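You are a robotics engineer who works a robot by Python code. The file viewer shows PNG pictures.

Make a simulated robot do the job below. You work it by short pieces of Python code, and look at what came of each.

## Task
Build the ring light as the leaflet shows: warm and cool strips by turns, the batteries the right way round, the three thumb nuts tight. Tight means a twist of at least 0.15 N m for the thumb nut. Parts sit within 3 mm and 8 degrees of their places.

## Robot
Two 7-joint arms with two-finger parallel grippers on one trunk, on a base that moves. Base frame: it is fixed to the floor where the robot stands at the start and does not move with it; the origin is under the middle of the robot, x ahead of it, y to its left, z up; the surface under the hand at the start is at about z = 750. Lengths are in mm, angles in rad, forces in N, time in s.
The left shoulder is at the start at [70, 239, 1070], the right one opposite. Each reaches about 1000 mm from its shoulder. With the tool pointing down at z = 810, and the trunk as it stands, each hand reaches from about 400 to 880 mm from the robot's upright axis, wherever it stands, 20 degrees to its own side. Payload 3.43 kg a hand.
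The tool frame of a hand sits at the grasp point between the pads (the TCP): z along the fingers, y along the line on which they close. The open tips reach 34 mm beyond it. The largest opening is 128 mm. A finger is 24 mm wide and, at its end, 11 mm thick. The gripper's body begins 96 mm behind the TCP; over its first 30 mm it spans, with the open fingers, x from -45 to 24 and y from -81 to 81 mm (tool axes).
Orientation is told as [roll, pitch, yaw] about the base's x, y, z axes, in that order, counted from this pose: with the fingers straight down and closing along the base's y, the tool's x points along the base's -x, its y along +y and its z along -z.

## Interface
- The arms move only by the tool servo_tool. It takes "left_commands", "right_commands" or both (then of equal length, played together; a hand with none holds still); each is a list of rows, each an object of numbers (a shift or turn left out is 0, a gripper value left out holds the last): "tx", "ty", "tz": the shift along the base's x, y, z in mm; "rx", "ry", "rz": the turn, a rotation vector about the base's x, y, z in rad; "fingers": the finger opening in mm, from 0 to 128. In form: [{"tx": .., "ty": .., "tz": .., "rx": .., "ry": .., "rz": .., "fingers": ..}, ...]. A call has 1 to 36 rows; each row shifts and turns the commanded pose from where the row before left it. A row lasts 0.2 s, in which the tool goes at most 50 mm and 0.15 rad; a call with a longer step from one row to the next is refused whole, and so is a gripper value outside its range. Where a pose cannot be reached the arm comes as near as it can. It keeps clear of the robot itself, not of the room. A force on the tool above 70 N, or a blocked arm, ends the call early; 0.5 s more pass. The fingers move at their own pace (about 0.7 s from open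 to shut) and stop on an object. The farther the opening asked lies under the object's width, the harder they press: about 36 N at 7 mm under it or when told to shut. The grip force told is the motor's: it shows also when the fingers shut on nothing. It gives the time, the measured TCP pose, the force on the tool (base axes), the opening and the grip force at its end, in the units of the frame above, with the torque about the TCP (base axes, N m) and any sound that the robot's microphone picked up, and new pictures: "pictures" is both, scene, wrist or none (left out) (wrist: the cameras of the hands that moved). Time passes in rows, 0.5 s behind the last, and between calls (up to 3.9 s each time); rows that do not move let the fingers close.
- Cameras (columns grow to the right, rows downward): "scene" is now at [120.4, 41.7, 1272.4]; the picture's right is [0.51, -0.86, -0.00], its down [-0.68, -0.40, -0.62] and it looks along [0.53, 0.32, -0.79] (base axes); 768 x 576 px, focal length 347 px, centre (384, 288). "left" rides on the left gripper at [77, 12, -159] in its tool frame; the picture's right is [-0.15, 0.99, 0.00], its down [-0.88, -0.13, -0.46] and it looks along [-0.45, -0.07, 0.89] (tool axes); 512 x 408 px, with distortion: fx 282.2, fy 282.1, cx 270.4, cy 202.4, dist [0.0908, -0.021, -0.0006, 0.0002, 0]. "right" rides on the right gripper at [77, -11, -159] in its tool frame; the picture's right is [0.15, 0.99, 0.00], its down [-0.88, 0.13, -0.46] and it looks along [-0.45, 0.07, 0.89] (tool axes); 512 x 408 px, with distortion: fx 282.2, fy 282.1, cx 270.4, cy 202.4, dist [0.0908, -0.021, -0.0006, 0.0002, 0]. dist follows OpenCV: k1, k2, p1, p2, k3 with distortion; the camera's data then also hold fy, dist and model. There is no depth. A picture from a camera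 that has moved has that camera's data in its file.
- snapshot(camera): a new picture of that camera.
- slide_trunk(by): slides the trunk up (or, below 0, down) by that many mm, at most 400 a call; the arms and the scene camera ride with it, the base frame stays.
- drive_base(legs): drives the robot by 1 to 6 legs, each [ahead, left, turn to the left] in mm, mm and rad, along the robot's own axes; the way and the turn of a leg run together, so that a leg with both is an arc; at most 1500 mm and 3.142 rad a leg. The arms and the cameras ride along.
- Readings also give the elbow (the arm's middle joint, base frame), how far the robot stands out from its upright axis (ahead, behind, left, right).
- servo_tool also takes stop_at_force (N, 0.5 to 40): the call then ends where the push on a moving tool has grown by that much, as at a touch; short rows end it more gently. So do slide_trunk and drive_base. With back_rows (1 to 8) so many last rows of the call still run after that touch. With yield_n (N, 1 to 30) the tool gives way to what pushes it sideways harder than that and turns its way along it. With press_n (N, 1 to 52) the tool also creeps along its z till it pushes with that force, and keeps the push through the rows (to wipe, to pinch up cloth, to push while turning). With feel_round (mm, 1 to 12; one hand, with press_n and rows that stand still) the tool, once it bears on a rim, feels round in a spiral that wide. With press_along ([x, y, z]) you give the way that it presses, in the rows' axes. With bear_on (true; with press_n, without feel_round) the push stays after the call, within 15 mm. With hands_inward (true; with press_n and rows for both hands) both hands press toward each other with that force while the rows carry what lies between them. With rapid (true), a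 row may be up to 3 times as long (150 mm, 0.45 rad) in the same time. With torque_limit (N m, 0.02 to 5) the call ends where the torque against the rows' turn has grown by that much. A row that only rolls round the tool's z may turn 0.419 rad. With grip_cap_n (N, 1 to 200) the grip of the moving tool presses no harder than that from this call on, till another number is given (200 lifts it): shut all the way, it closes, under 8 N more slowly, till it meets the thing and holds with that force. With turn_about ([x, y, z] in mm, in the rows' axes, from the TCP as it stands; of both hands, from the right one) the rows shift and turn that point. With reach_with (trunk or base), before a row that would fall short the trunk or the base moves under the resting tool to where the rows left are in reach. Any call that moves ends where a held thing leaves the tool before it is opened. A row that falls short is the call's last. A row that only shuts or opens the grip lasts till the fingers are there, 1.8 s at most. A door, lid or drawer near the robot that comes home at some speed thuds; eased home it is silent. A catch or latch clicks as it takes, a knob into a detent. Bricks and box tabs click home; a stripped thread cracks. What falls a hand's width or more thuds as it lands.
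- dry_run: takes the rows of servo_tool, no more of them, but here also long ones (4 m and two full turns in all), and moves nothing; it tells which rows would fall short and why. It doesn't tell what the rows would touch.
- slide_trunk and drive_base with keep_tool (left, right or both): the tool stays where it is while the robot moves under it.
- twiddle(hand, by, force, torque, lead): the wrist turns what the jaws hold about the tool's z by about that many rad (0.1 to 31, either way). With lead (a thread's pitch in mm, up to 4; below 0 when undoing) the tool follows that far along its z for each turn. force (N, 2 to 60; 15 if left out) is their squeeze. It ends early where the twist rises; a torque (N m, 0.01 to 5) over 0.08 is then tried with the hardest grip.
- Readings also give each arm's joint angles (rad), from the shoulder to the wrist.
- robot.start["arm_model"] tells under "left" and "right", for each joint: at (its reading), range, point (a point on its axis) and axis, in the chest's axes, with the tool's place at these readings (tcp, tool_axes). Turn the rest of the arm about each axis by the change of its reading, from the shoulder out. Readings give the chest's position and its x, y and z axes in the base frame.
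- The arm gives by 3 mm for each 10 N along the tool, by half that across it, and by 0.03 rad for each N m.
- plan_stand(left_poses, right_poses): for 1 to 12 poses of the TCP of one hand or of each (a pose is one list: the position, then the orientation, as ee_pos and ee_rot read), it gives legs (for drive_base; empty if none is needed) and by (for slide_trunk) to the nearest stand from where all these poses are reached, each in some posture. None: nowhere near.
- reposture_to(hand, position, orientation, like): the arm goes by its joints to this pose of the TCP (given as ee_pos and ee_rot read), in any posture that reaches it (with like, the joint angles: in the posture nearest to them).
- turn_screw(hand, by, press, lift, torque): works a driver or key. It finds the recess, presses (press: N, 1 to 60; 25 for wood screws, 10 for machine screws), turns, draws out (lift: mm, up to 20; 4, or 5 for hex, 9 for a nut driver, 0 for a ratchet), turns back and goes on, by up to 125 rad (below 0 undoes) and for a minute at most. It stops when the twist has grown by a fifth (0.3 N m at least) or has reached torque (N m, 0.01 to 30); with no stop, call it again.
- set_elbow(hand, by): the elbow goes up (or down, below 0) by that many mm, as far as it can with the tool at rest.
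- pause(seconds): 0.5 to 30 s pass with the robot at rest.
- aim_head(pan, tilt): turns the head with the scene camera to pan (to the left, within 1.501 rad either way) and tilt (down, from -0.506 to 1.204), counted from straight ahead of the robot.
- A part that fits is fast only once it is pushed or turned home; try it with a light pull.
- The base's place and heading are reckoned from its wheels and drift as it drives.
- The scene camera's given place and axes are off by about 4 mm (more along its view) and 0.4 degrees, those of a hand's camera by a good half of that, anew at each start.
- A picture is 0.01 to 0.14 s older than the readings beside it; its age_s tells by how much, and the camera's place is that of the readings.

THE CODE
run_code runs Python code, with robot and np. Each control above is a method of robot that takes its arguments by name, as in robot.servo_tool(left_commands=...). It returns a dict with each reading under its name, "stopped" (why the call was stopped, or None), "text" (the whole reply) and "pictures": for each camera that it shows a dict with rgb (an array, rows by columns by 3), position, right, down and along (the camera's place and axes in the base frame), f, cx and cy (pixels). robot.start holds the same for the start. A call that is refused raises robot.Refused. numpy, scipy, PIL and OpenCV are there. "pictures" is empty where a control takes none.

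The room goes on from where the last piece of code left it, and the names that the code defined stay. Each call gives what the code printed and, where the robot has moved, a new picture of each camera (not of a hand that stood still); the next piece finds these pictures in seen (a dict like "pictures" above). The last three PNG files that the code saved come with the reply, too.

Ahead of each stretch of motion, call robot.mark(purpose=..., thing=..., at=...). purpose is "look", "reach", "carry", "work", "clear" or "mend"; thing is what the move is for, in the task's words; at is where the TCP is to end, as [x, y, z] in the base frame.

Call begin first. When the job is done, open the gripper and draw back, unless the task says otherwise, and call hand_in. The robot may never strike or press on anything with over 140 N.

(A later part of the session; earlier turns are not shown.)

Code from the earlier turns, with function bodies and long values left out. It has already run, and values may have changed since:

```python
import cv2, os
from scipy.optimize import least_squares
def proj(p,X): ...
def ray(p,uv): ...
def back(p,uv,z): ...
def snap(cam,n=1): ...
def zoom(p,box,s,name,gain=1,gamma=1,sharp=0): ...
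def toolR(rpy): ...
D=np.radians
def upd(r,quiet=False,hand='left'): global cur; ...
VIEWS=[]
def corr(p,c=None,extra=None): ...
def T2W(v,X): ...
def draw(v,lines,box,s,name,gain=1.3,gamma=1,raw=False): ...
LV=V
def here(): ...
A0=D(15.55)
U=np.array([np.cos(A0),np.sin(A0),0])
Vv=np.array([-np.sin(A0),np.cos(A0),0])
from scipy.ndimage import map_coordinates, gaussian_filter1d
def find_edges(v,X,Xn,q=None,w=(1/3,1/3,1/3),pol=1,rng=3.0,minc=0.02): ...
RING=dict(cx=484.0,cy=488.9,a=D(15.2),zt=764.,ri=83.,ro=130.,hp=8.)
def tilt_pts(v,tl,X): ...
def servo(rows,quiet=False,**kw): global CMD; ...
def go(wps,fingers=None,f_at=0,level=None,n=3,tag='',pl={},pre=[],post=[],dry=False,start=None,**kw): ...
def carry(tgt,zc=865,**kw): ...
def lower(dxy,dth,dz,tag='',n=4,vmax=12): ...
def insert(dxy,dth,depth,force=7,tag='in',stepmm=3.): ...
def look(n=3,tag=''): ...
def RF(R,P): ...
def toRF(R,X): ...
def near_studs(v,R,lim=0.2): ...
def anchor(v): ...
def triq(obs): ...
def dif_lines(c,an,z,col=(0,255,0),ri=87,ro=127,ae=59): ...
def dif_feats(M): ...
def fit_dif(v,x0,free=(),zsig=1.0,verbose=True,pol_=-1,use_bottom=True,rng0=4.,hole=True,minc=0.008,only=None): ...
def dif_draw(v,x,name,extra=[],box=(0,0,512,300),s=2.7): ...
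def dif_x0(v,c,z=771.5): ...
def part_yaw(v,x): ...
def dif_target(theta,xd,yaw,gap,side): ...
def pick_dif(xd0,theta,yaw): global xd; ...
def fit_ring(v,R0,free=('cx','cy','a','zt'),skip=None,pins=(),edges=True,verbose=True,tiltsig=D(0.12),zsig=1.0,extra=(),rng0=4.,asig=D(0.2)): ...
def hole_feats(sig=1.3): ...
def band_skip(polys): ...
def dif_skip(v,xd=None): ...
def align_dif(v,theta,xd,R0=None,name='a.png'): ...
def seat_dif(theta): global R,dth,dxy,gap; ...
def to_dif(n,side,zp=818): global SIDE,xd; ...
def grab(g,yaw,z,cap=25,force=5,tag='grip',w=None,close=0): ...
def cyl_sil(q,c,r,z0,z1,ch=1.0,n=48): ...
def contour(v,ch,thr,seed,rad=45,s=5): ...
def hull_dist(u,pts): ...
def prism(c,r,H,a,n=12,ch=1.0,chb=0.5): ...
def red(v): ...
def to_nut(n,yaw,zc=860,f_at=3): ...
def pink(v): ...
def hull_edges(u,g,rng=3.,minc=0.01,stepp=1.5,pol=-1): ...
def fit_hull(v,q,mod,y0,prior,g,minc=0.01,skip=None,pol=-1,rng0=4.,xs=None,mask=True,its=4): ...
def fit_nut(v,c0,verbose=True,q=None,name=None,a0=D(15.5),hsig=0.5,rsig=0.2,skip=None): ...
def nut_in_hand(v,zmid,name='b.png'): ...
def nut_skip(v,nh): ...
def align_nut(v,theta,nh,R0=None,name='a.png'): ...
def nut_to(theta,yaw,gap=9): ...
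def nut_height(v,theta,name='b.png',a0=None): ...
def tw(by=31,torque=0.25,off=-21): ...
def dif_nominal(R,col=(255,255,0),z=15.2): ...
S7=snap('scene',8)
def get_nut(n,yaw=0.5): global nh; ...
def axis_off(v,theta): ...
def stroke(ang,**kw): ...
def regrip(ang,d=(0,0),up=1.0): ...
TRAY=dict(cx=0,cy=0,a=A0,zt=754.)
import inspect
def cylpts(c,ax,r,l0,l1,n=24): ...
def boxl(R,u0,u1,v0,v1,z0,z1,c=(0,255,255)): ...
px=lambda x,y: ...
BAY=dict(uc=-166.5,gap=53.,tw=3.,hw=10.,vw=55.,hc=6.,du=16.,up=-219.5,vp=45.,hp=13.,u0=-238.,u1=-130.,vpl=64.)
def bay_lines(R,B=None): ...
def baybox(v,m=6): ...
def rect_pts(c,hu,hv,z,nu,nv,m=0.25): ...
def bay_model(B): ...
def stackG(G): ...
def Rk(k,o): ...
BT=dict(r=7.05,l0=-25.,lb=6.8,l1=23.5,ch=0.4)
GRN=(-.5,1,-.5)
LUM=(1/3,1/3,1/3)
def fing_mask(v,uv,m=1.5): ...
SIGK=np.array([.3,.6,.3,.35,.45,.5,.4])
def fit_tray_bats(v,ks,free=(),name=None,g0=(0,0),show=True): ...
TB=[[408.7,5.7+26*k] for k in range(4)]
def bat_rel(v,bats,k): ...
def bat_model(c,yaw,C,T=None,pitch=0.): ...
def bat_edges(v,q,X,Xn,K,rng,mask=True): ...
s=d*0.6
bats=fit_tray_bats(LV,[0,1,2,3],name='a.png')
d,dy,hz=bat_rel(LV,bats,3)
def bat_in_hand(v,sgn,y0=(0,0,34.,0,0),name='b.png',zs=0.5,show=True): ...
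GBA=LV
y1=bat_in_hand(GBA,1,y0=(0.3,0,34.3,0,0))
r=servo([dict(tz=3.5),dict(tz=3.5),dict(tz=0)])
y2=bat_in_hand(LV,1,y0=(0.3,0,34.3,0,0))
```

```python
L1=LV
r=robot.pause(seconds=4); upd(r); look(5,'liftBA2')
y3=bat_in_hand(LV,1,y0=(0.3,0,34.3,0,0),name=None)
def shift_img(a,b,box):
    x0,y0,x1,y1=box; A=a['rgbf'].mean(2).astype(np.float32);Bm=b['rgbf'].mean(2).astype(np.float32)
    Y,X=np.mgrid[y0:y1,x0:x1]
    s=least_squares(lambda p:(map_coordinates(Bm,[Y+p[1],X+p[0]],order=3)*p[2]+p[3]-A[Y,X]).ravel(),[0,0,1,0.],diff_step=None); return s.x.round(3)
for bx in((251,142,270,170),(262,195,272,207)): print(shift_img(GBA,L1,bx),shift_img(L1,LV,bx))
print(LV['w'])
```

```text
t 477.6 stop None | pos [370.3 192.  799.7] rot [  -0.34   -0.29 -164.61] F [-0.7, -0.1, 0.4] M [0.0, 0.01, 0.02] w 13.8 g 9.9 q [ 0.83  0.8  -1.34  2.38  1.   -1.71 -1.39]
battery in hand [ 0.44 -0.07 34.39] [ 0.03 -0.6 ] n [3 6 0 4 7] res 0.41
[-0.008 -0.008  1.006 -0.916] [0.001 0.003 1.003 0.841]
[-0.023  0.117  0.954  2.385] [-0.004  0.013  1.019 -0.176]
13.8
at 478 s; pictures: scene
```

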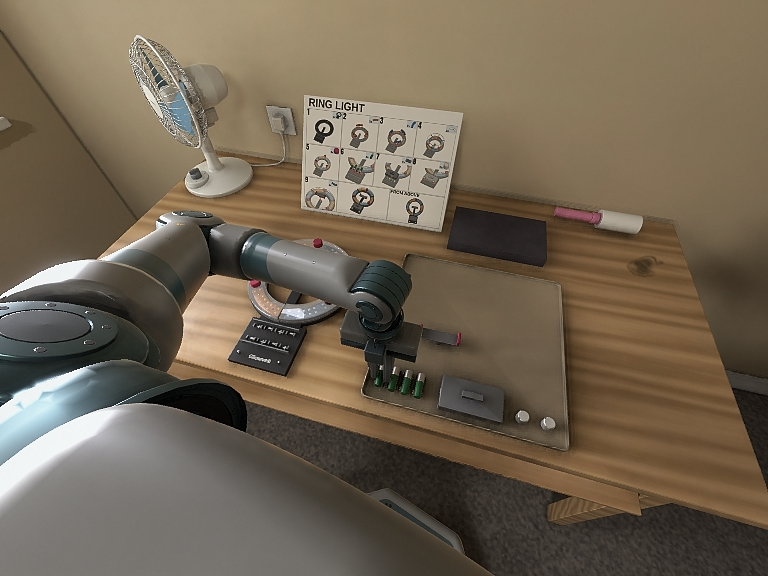

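```python
SL=(39,13,-13,-39)
def bay_feats(R,v,hide=()):
    c=toRF(R,corr(v)['position']); F=[]
    for kind,k,P,N in bay_model(BAY):
        if kind in('plus','minus') and (k in hide or abs(c[1]-SL[k])/c[2]>0.42 or abs(c[0]+168)/c[2]>0.6): continue
        F.append((P,N,0.6 if kind!='wall' else 0.5,False,dict(w=LUM,minc=0.03)))
    return F
def bat_hull(c,yaw): 
    return cylpts(np.asarray(c,float),[np.cos(yaw),np.sin(yaw),0],7.1,-25,25,12)
def fit_bay(v,R0,held=None,full=(),rng0=4.,more=(),skip2=None,verbose=True):
    q=corr(v); hulls=[]
    if held is not None: hulls.append(cv2.convexHull(proj(q,T2W(v,held)).astype(np.float32)))
    for k in full: hulls.append(cv2.convexHull(proj(q,bat_hull(RF(R0,[-168,SL[k],7.1]),R0['a'])).astype(np.float32)))
    def sk(uv):
        bad=np.zeros(len(uv),bool)
        for h in hulls: bad|=np.array([cv2.pointPolygonTest(h,(float(a),float(b)),True)>-2.5 for a,b in uv],bool)
        return bad
    return fit_ring(v,R0,skip=sk,extra=bay_feats(R0,v,full)+list(more),edges=False,rng0=rng0,verbose=verbose)
def align_bat(v,k,y,R0=None,full=(),name='a.png',bias=0.,rng0=4.):
    R0=R0 or RING
    held=cylpts(np.array([y[0],y[1],y[2]]),[1,0,0],7.1,-25,25,12)
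    R,q,tl=fit_bay(v,R0,held,full,rng0); R,q,tl=fit_bay(v,R,held,full,2.5)
    A=tilt_pts(v,tl,T2W(v,y[:3])); Bp=RF(R,[-168+bias,SL[k],7.1]); dy=(R['a']-v['rpy'][2]+np.pi/2)%np.pi-np.pi/2
    e=toRF(R,A)-[-168,SL[k],7.1]
    print('battery from its seat u,v,z',e.round(2),'turn',np.degrees(dy).round(2))
    if name: draw(q,bay_lines(R),(130,60,400,260),5,name,raw=True,gain=1.4)
    return (Bp-A)[:2],dy,e[2],R
yb=(y1+y2+y3)/3
def bat_to(k,yaw,yb,gap=18,zc=838):
    P=RF(RING,[-168,SL[k],7.1]); o=yb[0]*np.array([-np.cos(yaw),-np.sin(yaw)]); t=np.r_[P[:2]-o,P[2]+yb[2]+gap,yaw]
    robot.mark(purpose='carry',thing='battery',at=[t[0],t[1],t[2]-gap])
    carry(t,zc=zc,tag='bhov%d'%k,n=5,pl=dict(acc=2.5),post=[dict(tz=0)])
bat_to(3,RING['a'],yb)
y=bat_in_hand(LV,1,y0=(0.3,0,34.4,0,0))
dxy,dy,gap,R=align_bat(LV,3,y)
```

```text
t 483.2 stop None | pos [333.3 405.7 822.7] rot [-0.34 -0.34 15.36] F [-0.1, -0.2, -0.6] M [0.04, 0.0, 0.03] w 13.8 g 9.4 q [ 0.35  1.42 -0.85  2.4   1.09 -1.35  1.24]
    left joints allow a turn about the tool's z of: [4.189, -1.745]
  err [-0.96  0.11  0.95] -0.04 rows 27 tilt [-0.24 -0.42]
battery in hand [ 0.38 -0.28 34.44] [-0.08 -0.87] n [3 8 5 4 7] res 0.61
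ring {'cx': 485.01, 'cy': 486.62, 'a': 15.53, 'zt': 760.92} tilt [ 0.03 -0.02] sd [0.139 0.234 0.001 0.324] groups 20 edges [(219, 0.29)]
ring {'cx': 485.01, 'cy': 486.62, 'a': 15.53, 'zt': 760.92} tilt [ 0.03 -0.02] sd [0.139 0.234 0.001 0.324] groups 20 edges [(219, 0.29)]
battery from its seat u,v,z [ 0.    1.19 20.25] turn 0.18
at 483 s; pictures: scene, left, b.png, a.png
```

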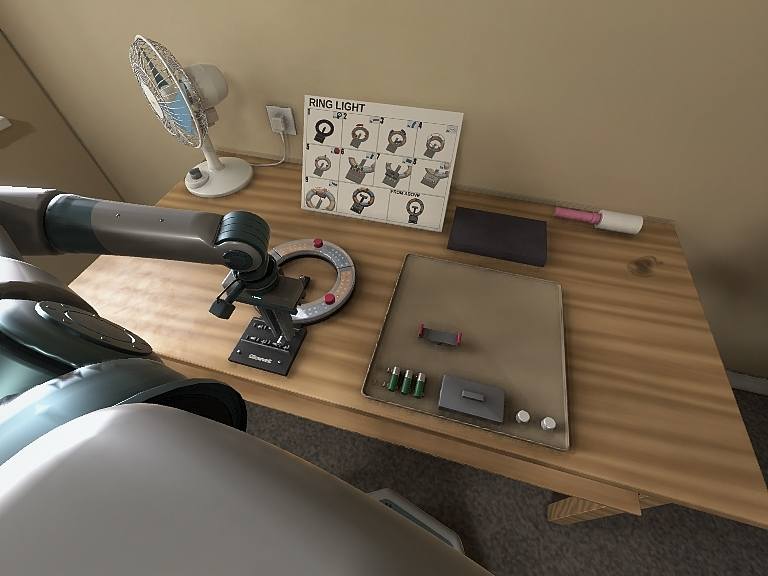

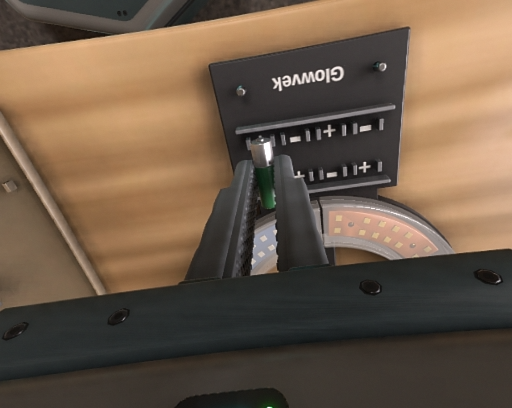

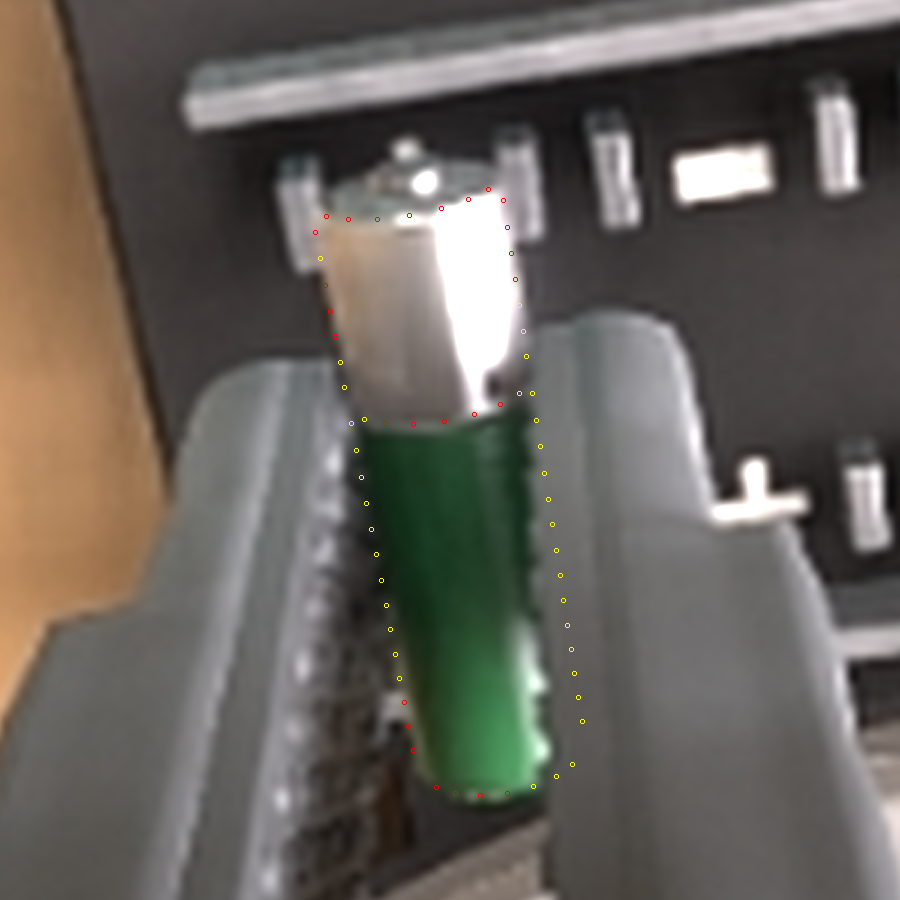

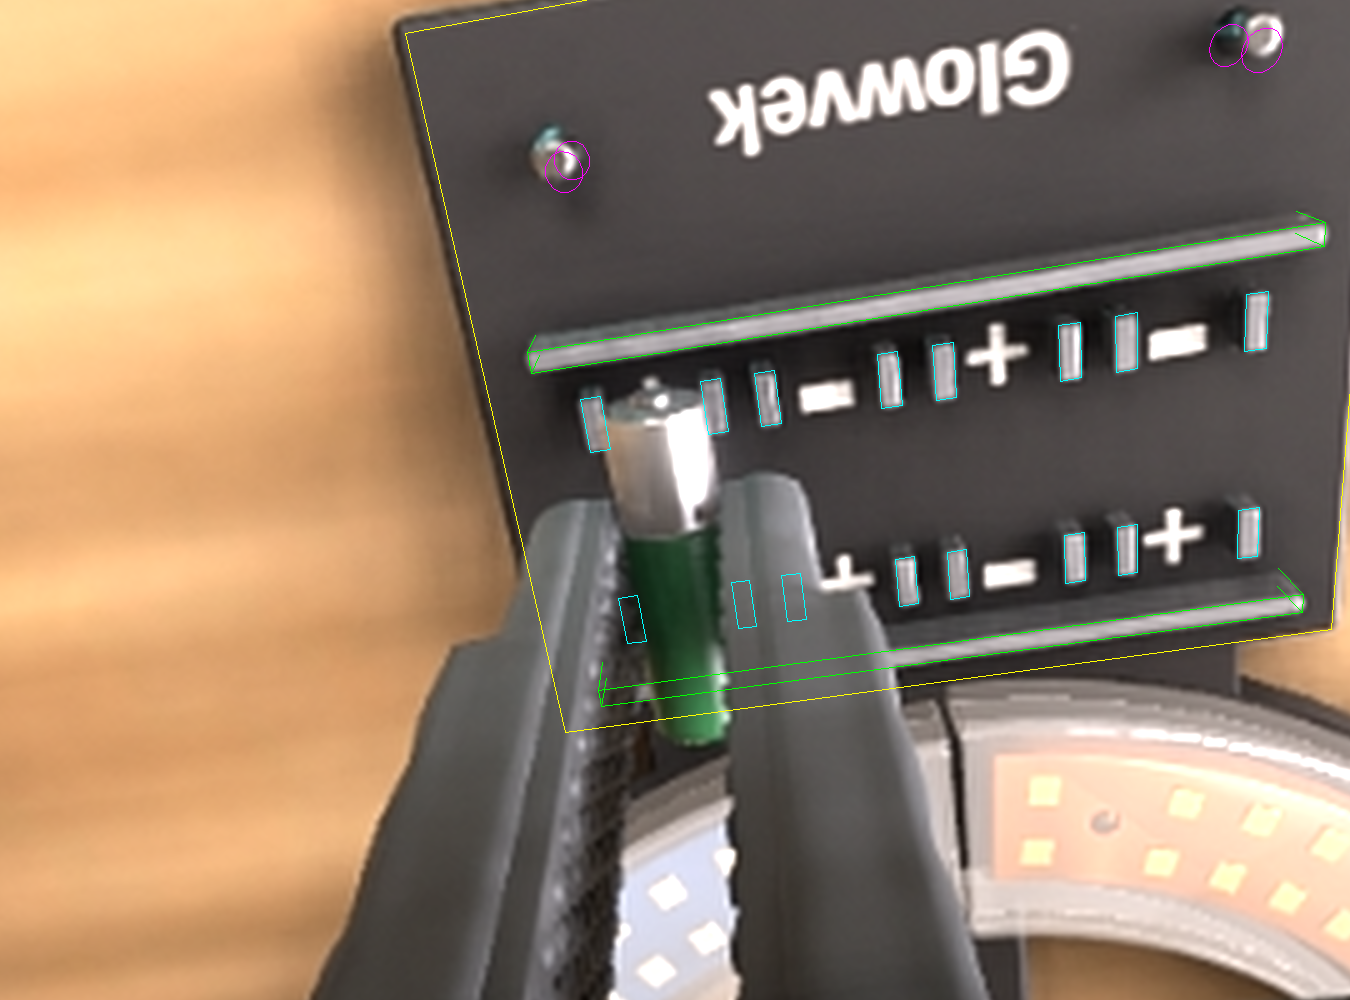

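```python
HB=LV
dxy,dy,gap,R=align_bat(LV,3,yb,R0=R,name=None,bias=-0.2)
lower(dxy*0.9,dy,-(gap-13),tag='blow3',n=5)
y=bat_in_hand(LV,1,y0=(0.3,0,34.4,0,0),name=None)
dxy,dy,gap,R=align_bat(LV,3,yb,R0=R,bias=-0.2)
```

```text
ring {'cx': 485.01, 'cy': 486.62, 'a': 15.53, 'zt': 760.91} tilt [ 0.03 -0.02] sd [0.139 0.234 0.001 0.324] groups 20 edges [(219, 0.29)]
ring {'cx': 485.01, 'cy': 486.62, 'a': 15.53, 'zt': 760.91} tilt [ 0.03 -0.02] sd [0.139 0.234 0.001 0.324] groups 20 edges [(219, 0.3)]
battery from its seat u,v,z [ 0.    1.43 20.24] turn 0.18
t 484.0 stop None | pos [333.  403.8 816.3] rot [-0.34 -0.34 15.3 ] F [0.4, 0.3, -0.7] M [0.05, -0.03, 0.04] w 13.8 g 10.2 q [ 0.34  1.4  -0.86  2.4   1.07 -1.35  1.24]
    left joints allow a turn about the tool's z of: [4.189, -1.745]
  err [-0.47 -0.61  0.84] -0.23 rows 3 tilt [-0.24 -0.42]
battery in hand [ 0.32 -0.24 34.5 ] [ 0.   -0.76] n [3 8 5 4 7] res 0.39
ring {'cx': 485.48, 'cy': 486.65, 'a': 15.58, 'zt': 760.92} tilt [ 0.03 -0.04] sd [0.135 0.237 0.001 0.325] groups 20 edges [(216, 0.3)]
ring {'cx': 485.48, 'cy': 486.65, 'a': 15.58, 'zt': 760.91} tilt [ 0.03 -0.04] sd [0.134 0.236 0.001 0.324] groups 20 edges [(216, 0.29)]
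battery from its seat u,v,z [-1.28 -0.09 13.84] turn 0.28
at 484 s; pictures: scene, left, a.png
```

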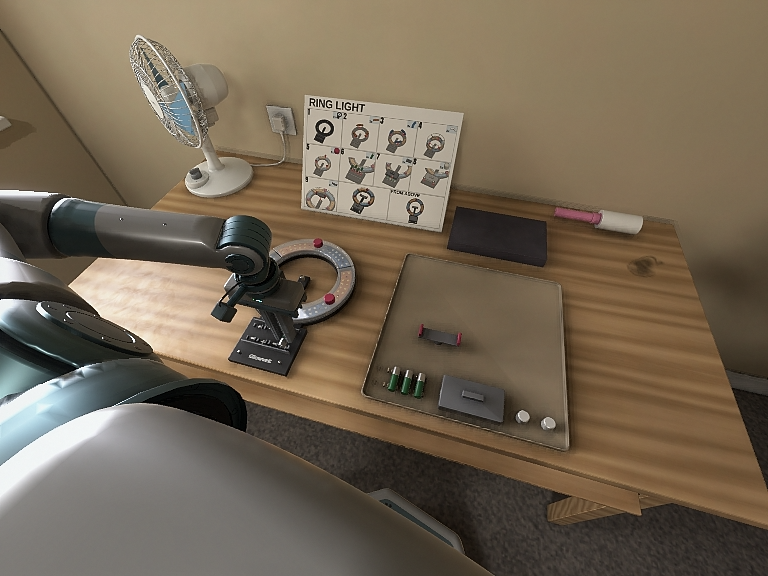

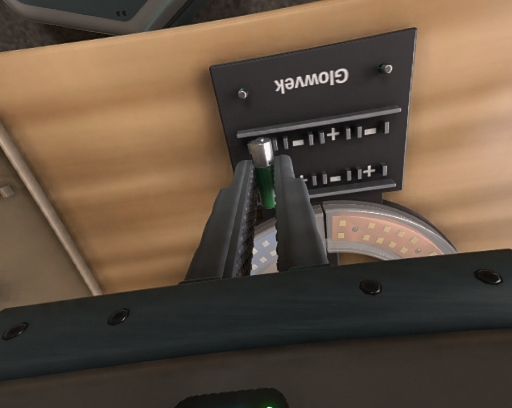

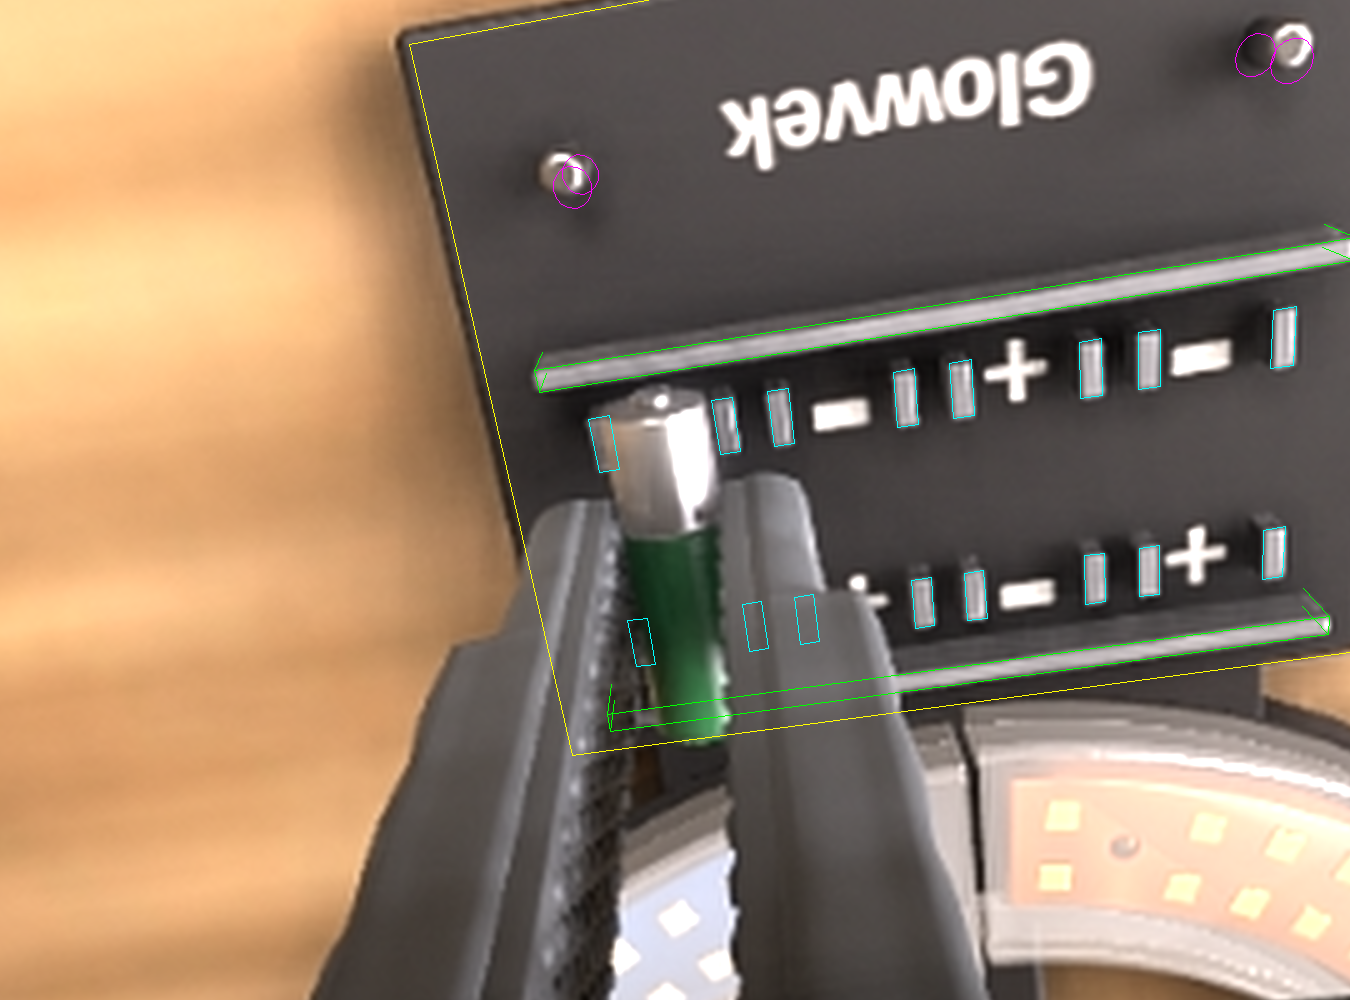

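```python
sh=dxy+0.1*U[:2]
r=servo([dict(tx=sh[0]*.5,ty=sh[1]*.5,tz=-1.5,rz=dy*.7),dict(tx=sh[0]*.5,ty=sh[1]*.5,tz=-2)]+[dict(tz=-2)]*7,stop_at_force=3.5); look(5,'bin3')
print([l for l in r['text'].split('\n') if 'sound' in l or 'click' in l])
y=bat_in_hand(LV,1,y0=(0.3,0,34.4,0,0))
dxy,dy,gap,R=align_bat(LV,3,yb,R0=R)
```

```text
t 486.4 stop stopped in row 9 (left hand): the force on the tool changed by as much as was asked; the commanded pose now lies on the row's line, as far along as the tool got | pos [334.6 404.8 803.7] rot [-0.11 -0.29 15.64] F [-0.3, 1.0, 0.2] M [0.07, -0.01, -0.03] w 13.8 g 9.9 q [ 0.33  1.38 -0.87  2.37  1.05 -1.34  1.25]
    left joints allow a turn about the tool's z of: [4.189, -1.745] | stopped in row 9 (left hand): the force on the tool changed by as much as was asked; the commanded pose now lies on the row's line, as far along as the tool got
[]
battery in hand [ 0.04 -0.35 34.42] [-0.49  0.61] n [ 4 10  5  4  7] res 0.63
ring {'cx': 485.53, 'cy': 487.46, 'a': 15.43, 'zt': 761.36} tilt [-0.   -0.04] sd [0.11  0.22  0.001 0.296] groups 19 edges [(213, 0.3)]
ring {'cx': 485.53, 'cy': 487.45, 'a': 15.43, 'zt': 761.35} tilt [-0.   -0.04] sd [0.11  0.219 0.001 0.296] groups 19 edges [(213, 0.3)]
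battery from its seat u,v,z [ 0.33 -0.64  0.8 ] turn -0.21
at 486 s; pictures: scene, left, b.png, a.png
```

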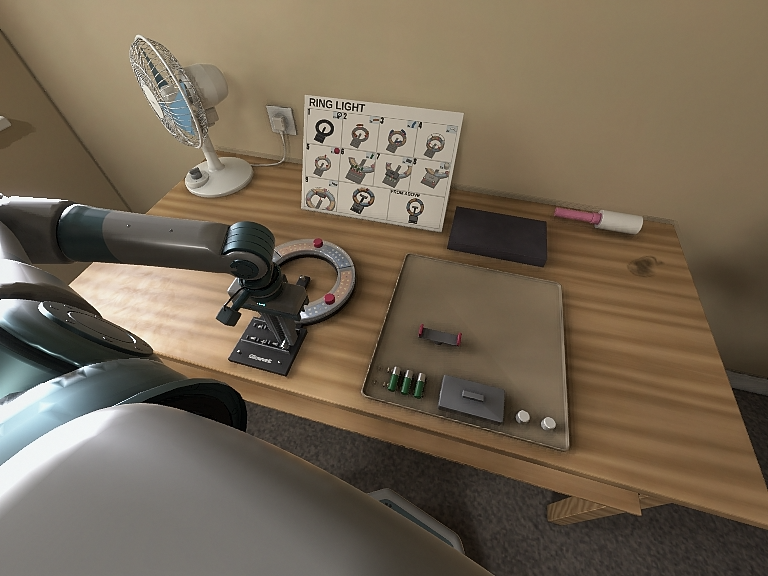

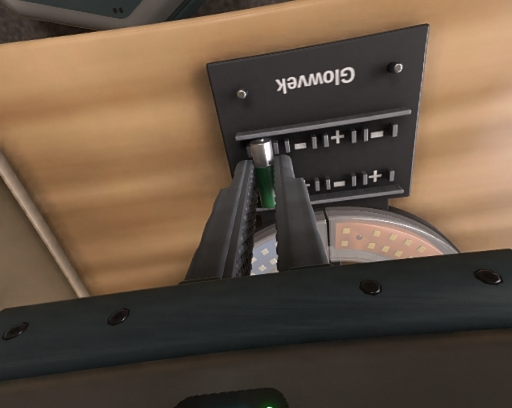

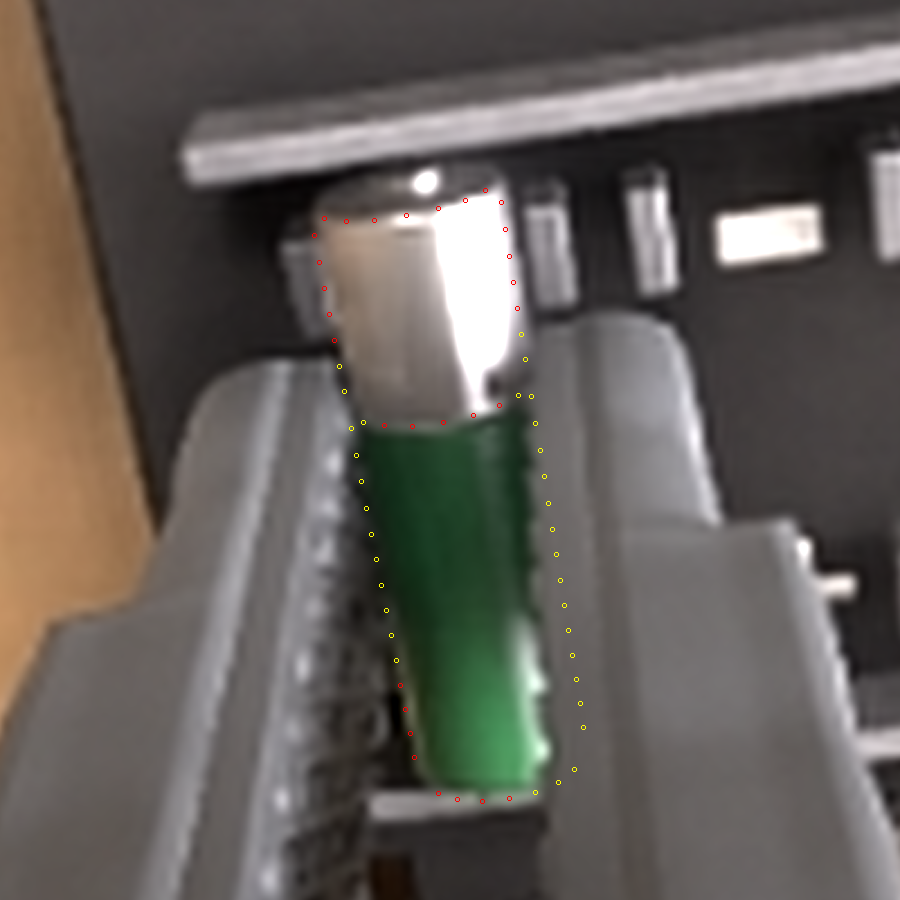

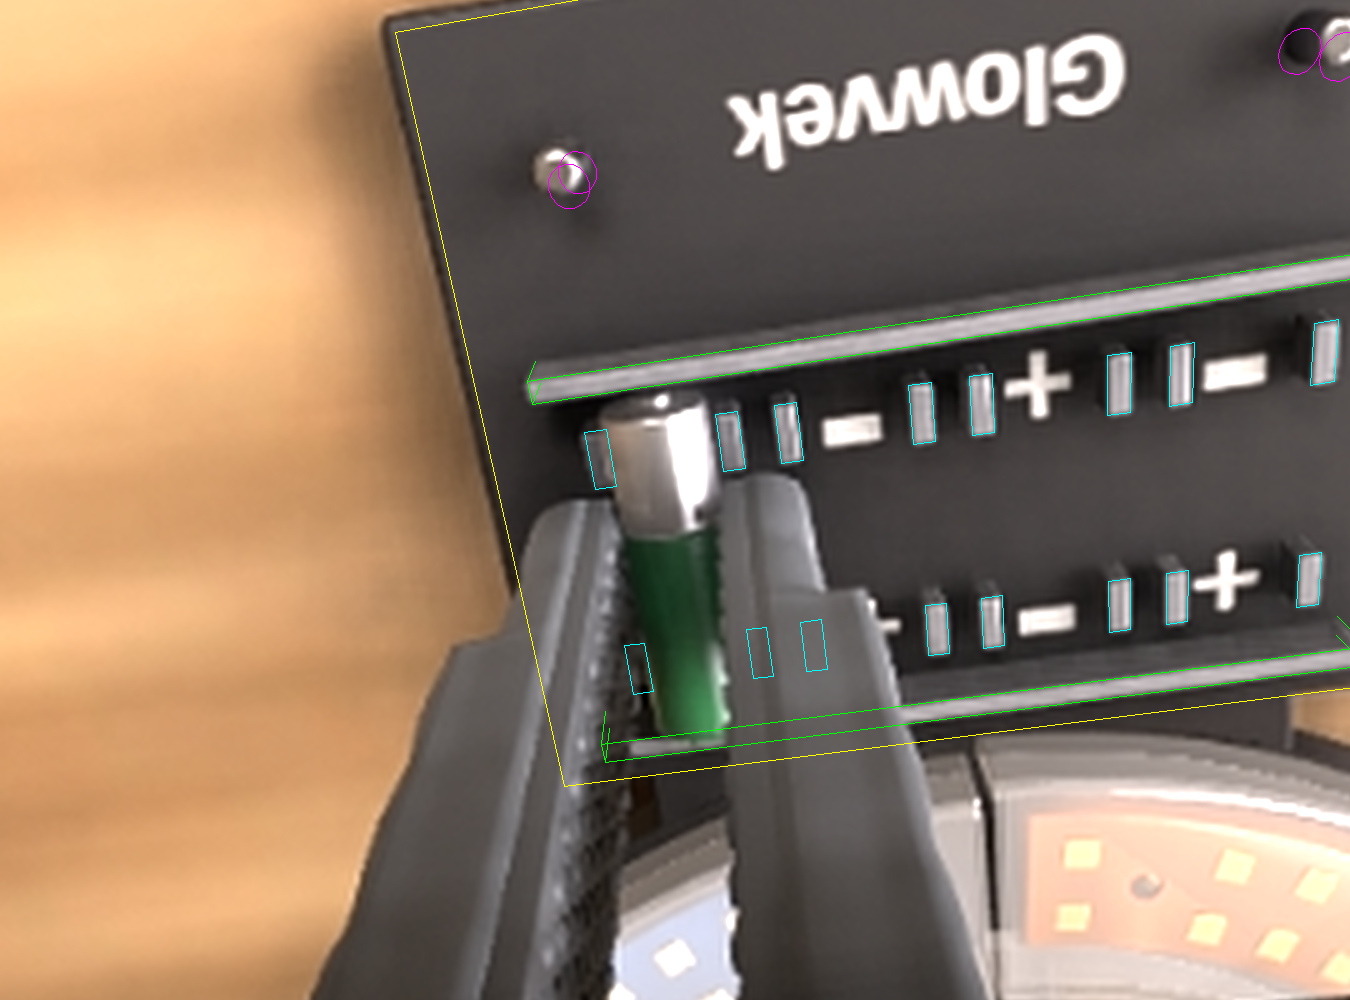

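```python
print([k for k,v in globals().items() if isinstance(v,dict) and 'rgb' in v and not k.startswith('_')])
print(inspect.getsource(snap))
SS=snap('scene',12)
zoom(SS,(298,90,468,235),8,'a.png',gain=1.2,sharp=1.5)
```

```text
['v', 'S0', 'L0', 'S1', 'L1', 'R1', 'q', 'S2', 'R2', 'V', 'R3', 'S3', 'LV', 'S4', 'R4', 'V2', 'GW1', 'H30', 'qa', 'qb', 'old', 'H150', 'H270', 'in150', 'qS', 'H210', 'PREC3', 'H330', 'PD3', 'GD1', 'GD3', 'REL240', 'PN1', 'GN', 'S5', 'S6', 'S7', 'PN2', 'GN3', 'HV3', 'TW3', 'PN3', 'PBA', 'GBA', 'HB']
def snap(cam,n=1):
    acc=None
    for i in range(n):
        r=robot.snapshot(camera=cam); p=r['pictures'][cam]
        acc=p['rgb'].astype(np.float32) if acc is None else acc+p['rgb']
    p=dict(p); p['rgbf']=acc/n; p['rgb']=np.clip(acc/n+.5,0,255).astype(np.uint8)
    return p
at 486 s; pictures: a.png
```

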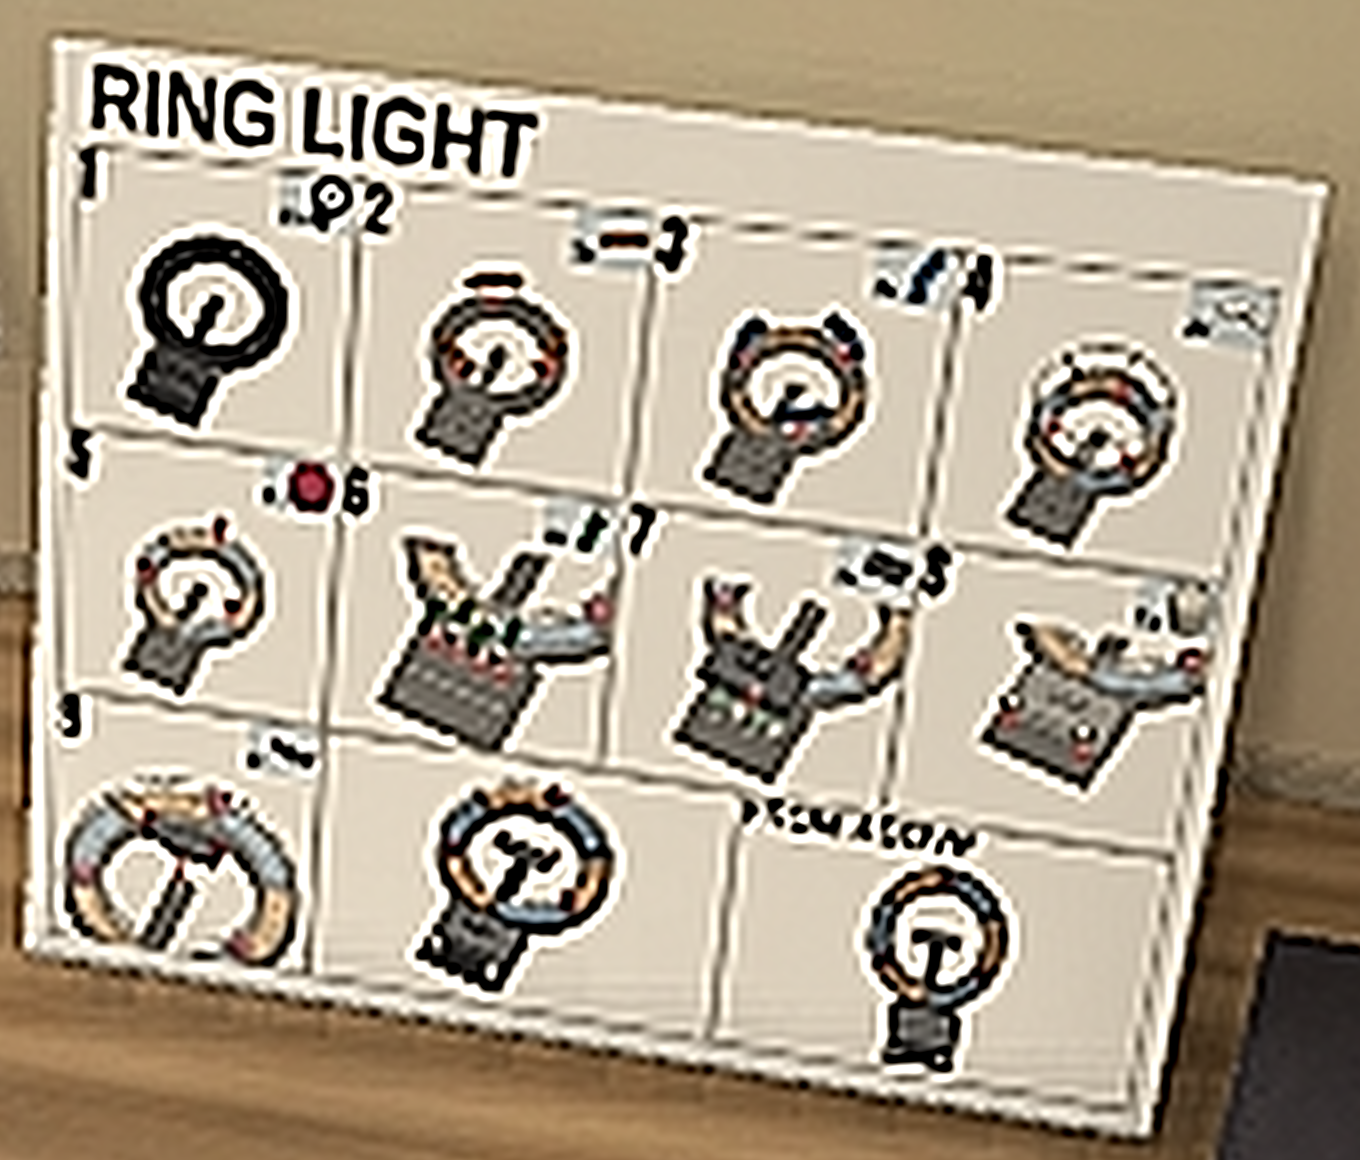

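```python
qs=S7['q'] if 'q' in S7 else SS
a=back(SS,np.array([301.5,208.5]),750); b=back(SS,np.array([441.5,231.5]),750); print(a,b)
# upper corners: intersect with a leaning plane
e=(b-a)/np.linalg.norm(b-a); nrm=np.array([e[1],-e[0],0])*-1
def on_plane(uv,lean):
    up=np.array([0,0,np.cos(lean)])+nrm*np.sin(lean); n=np.cross(e,up); d=ray(SS,np.array(uv))[0]; t=((a-SS['position'])@n)/(d@n); return SS['position']+d*t,up
for lean in(0,10,20,30):
    P,up=on_plane([304.,95.],D(lean)); Q,_=on_plane([463.5,113.],D(lean)); print(lean,((P-a)@e).round(1),((P-a)@up).round(1),((Q-b)@e).round(1),((Q-b)@up).round(1))
cand={**{'V%d'%i:v for i,v in enumerate(VIEWS)},**{k:globals()[k] for k in('R1','R2','R3','R4','L0','S0','S1','S2','S3','S4','S5','S6','S7')}}
M=(a+b)/2+[0,0,80]+nrm*20
for k,v in cand.items():
    u=proj(v,M)
    if -30<u[0]<v['rgb'].shape[1]+30 and -30<u[1]<(300 if v['rgb'].shape[1]==512 else 576): print(k,v.get('tag'),u.round(0),round(v['f']/np.linalg.norm(M-v['position']),2))
```

```text
[710.82892855 684.79692458 750.        ] [835.00389613 278.2153779  750.        ]
0 72.5 332.2 3.2 331.9
10 45.8 312.3 2.0 312.0
20 21.4 303.4 1.0 303.0
30 -2.3 303.9 -0.0 303.5
R2 None [479. 244.] 0.4
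S0 None [369. 140.] 0.38
S1 None [369. 140.] 0.38
S2 None [370. 192.] 0.35
S3 None [369. 192.] 0.35
S4 None [369. 192.] 0.35
S5 None [370. 193.] 0.35
S6 None [370. 193.] 0.35
S7 None [370. 193.] 0.35
at 486 s; pictures: none, as the robot has not moved
```

```python
def snd(r): return [l for l in r['text'].split('\n') if 'sound' in l.lower() or 'click' in l.lower() or 'thud' in l.lower()]
robot.mark(purpose='work',thing='battery',at=[334.6,404.8,802.5])
r=servo([dict(tz=-1.7,tx=-0.1*Vv[1],ty=0.3*Vv[1]),dict(tz=-1.7),dict(tz=0),dict(tz=0)]); print(snd(r)); look(5,'bpush3')
y=bat_in_hand(LV,1,y0=(0.3,0,34.4,0,0),name=None)
dxy,dy,gap,R=align_bat(LV,3,yb,R0=R,name=None)
```

```text
t 487.2 stop None | pos [334.5 404.7 803.6] rot [-0.11 -0.4  15.64] F [-0.6, -0.6, 8.9] M [0.08, 0.04, -0.02] w 13.8 g 9.9 q [ 0.33  1.38 -0.87  2.37  1.04 -1.34  1.24]
    left joints allow a turn about the tool's z of: [4.189, -1.745]
[]
battery in hand [ 0.04 -0.35 34.42] [-0.53  0.65] n [ 4 10  5  4  7] res 0.66
ring {'cx': 485.48, 'cy': 487.43, 'a': 15.45, 'zt': 761.27} tilt [ 0.   -0.04] sd [0.11  0.219 0.001 0.297] groups 19 edges [(213, 0.3)]
ring {'cx': 485.48, 'cy': 487.43, 'a': 15.45, 'zt': 761.28} tilt [ 0.   -0.04] sd [0.11  0.219 0.001 0.296] groups 19 edges [(213, 0.3)]
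battery from its seat u,v,z [ 0.32 -0.64  0.77] turn -0.19
at 487 s; pictures: scene
```

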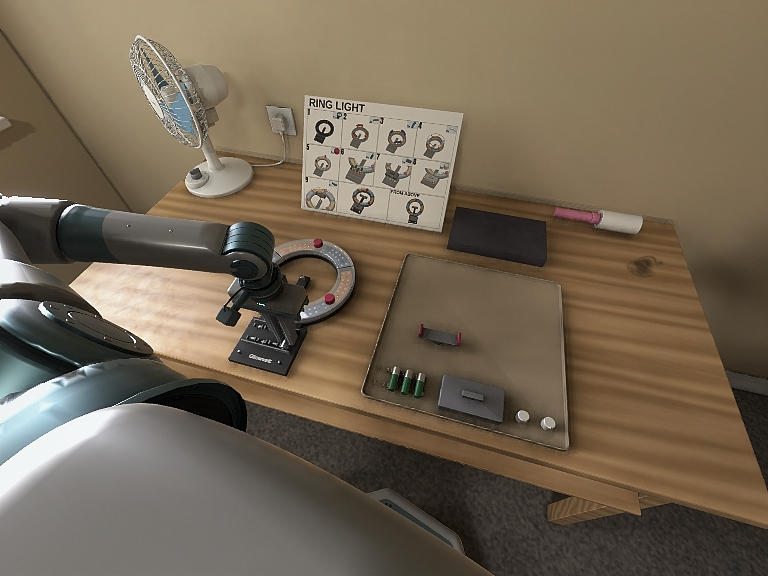

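```python
h=here(); robot.mark(purpose='clear',thing='battery',at=[h[0],h[1],h[2]+30])
servo([dict(tz=2.8),dict(fingers=17)],quiet=True); look(5,'brel3')
def pre_bat(k,yaw,ks,zc=835):
    h=here(); g=RF(TRAY,[*TB[k],0])[:2]
    robot.mark(purpose='reach',thing='battery',at=[g[0],g[1],795])
    go([[h[0],h[1],zc,h[3]],[*g,zc,yaw],[*g,815,yaw]],pl=dict(acc=2.5),post=[dict(tz=0)],n=5,tag='preB%d'%k)
    bats=fit_tray_bats(LV,ks,name='a.png'); return bat_rel(LV,bats,k)
zoom(LV,(215,120,315,220),9,'b.png',1.5)
d,dy,hz=pre_bat(2,A0,[0,1,2])
```

```text
t 490.2 stop None | pos [380.2 164.5 813.6] rot [-0.46 -0.23 15.36] F [0.7, -0.7, -0.5] M [0.03, 0.02, -0.03] w 16.4 g 0.1 q [ 0.86  0.72 -1.32  2.37  1.02 -1.76  1.8 ]
    left joints allow a turn about the tool's z of: [5.411, -1.396]
  err [ 1.93 -0.65 -1.4 ] -0.19 rows 10 tilt [-0.38 -0.34]
group [ 0.18  0.31  0.06 -1.81] own [-0.16  0.05  0.05  2.47 -0.03 -0.01 -0.18 -0.02 -0.03] {} n [49, 27, 38] res 0.26
battery in tool [ 1.91  1.86 54.34] shift [-2.21  1.15] u,v [-1.82  1.7 ] turn 0.16 tips over middle 20.86
at 490 s; pictures: scene, left, b.png, a.png
```

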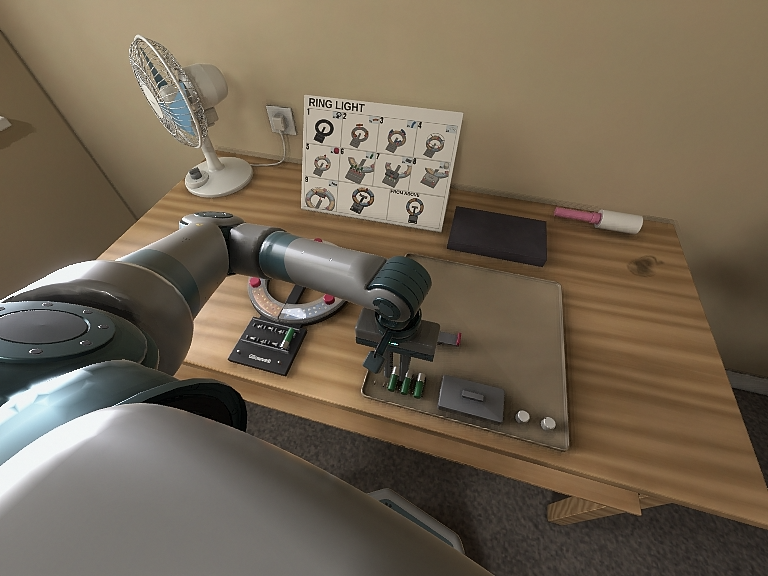

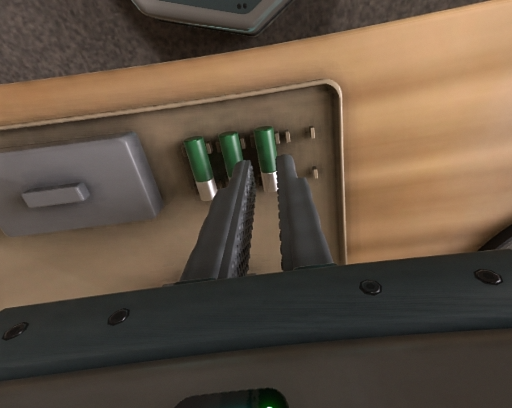

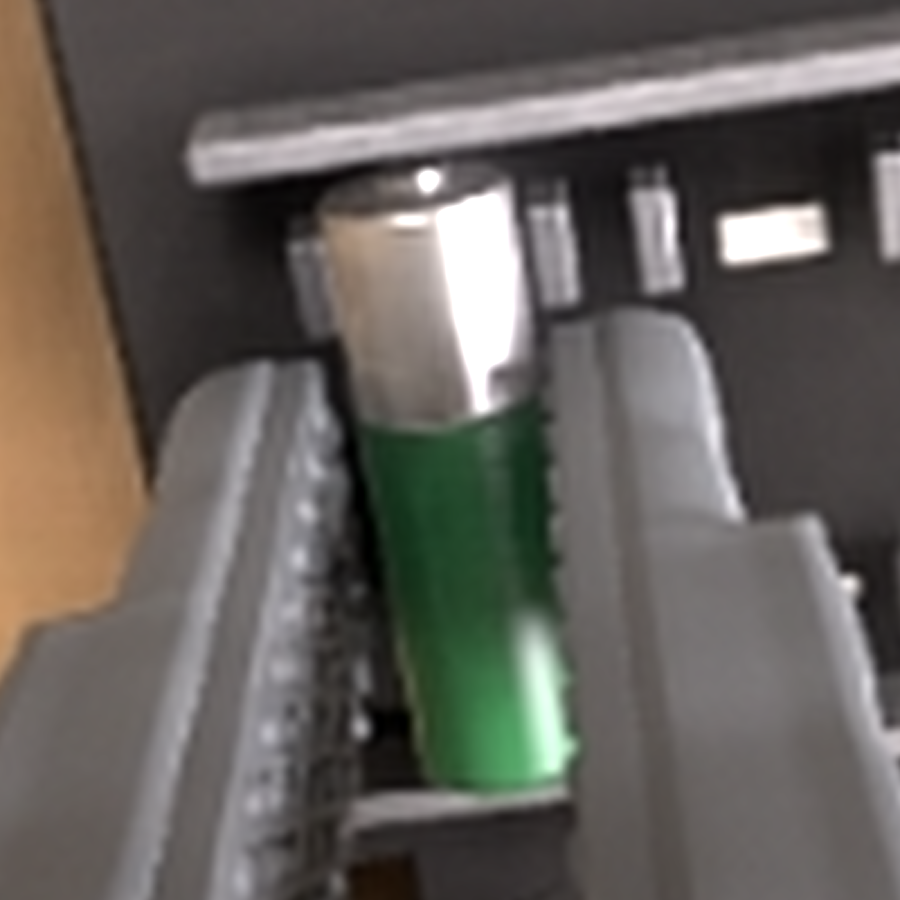

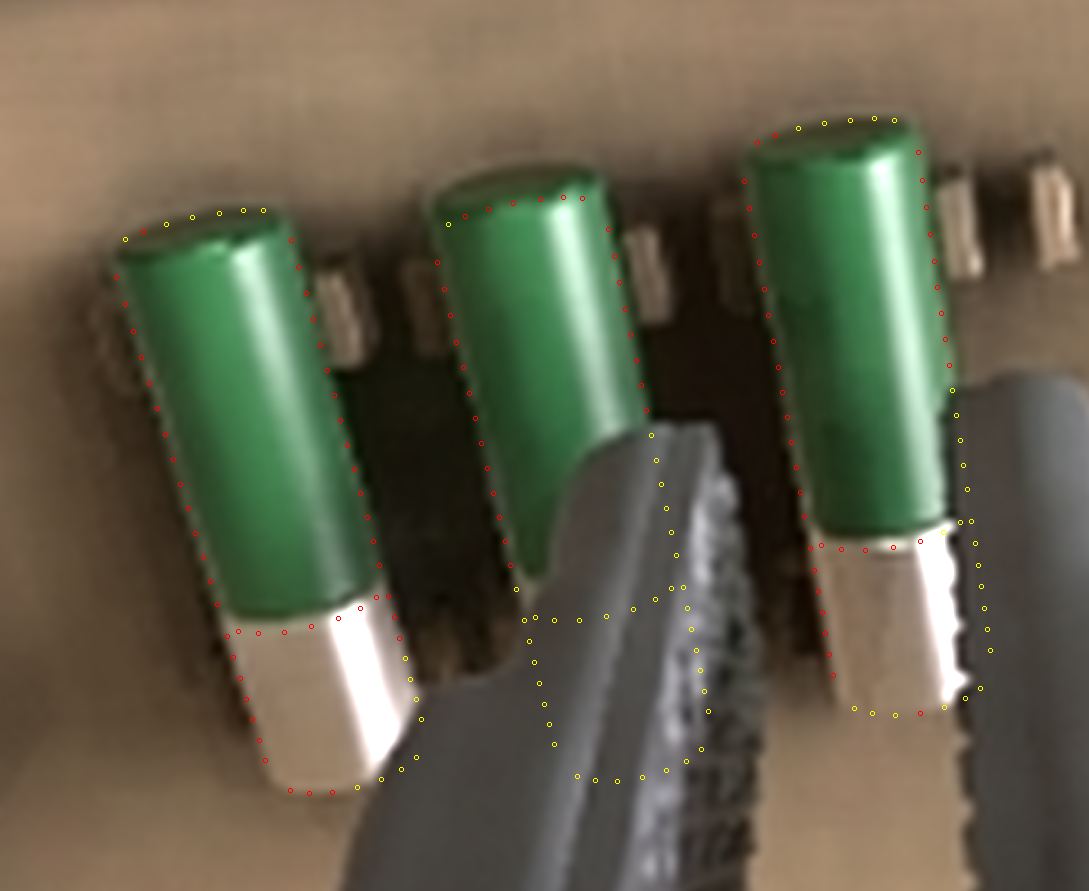

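```python
def bat_model(c,yaw,C,T=None,pitch=0.):
    T=T or BT; a=np.array([np.cos(yaw)*np.cos(pitch),np.sin(yaw)*np.cos(pitch),np.sin(pitch)]); d=C-c; la=d@a; dp=d-la*a; Dn=np.linalg.norm(dp); e=dp/Dn; s=np.cross(a,e); ph=np.arccos(T['r']/Dn)
    rad=lambda t:np.cos(t)*e+np.sin(t)*s
    X=[];Xn=[];K=[]
    for sg in(1,-1):
        for l in np.linspace(T['l0']+2,T['lb']-1.5,14): X.append(c+a*l+T['r']*rad(sg*ph));Xn.append(X[-1]-rad(sg*ph));K.append(0)
        for l in np.linspace(T['lb']+1.5,T['l1']-2,7): X.append(c+a*l+T['r']*rad(sg*ph));Xn.append(X[-1]-rad(sg*ph));K.append(1)
    for t in np.linspace(-1,1,7):
        X.append(c+a*T['lb']+T['r']*rad(t));Xn.append(X[-1]-a);K.append(2)
        X.append(c+a*T['l0']+(T['r']-T['ch']*(la>T['l0']))*rad(t));Xn.append(X[-1]+a);K.append(3)
        X.append(c+a*T['l1']+(T['r']-T['ch']*(la<T['l1']))*rad(t));Xn.append(X[-1]-a);K.append(4)
    return np.array(X),np.array(Xn),np.array(K)
bats=fit_tray_bats(LV,[0,1,2]); d,dy,hz=bat_rel(LV,bats,2)
lower(d*0.85,dy,-(hz-9.5),tag='lowB2',n=5)
bats=fit_tray_bats(LV,[0,1,2],name='a.png'); d,dy,hz=bat_rel(LV,bats,2)
```

```text
group [ 0.03  0.3   0.02 -1.78] own [ 0.01  0.04  0.05  0.04 -0.03 -0.04 -0.06 -0.01 -0.03] {} n [55, 29, 41] res 0.33
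battery in tool [ 1.93  1.87 54.31] shift [-2.23  1.15] u,v [-1.84  1.71] turn 0.13 tips over middle 20.83
t 491.0 stop None | pos [376.4 166.3 804.1] rot [-0.46 -0.23 15.36] F [0.2, -0.4, -0.1] M [0.02, -0.02, 0.0] w 16.4 g 0.2 q [ 0.84  0.73 -1.33  2.37  0.99 -1.74  1.79]
    left joints allow a turn about the tool's z of: [5.411, -1.396]
  err [-1.9   0.82  1.83] -0.13 rows 4 tilt [-0.38 -0.34]
group [ 0.38  1.13  0.05 -0.86] own [-0.01  0.09  0.09 -0.06 -0.03 -0.05  0.07 -0.06  0.02] {} n [51, 23, 31] res 0.35
battery in tool [-1.76 -0.17 43.92] shift [1.81 0.23] u,v [ 1.8  -0.26] turn 0.26 tips over middle 10.41
at 491 s; pictures: scene, left, a.png
```

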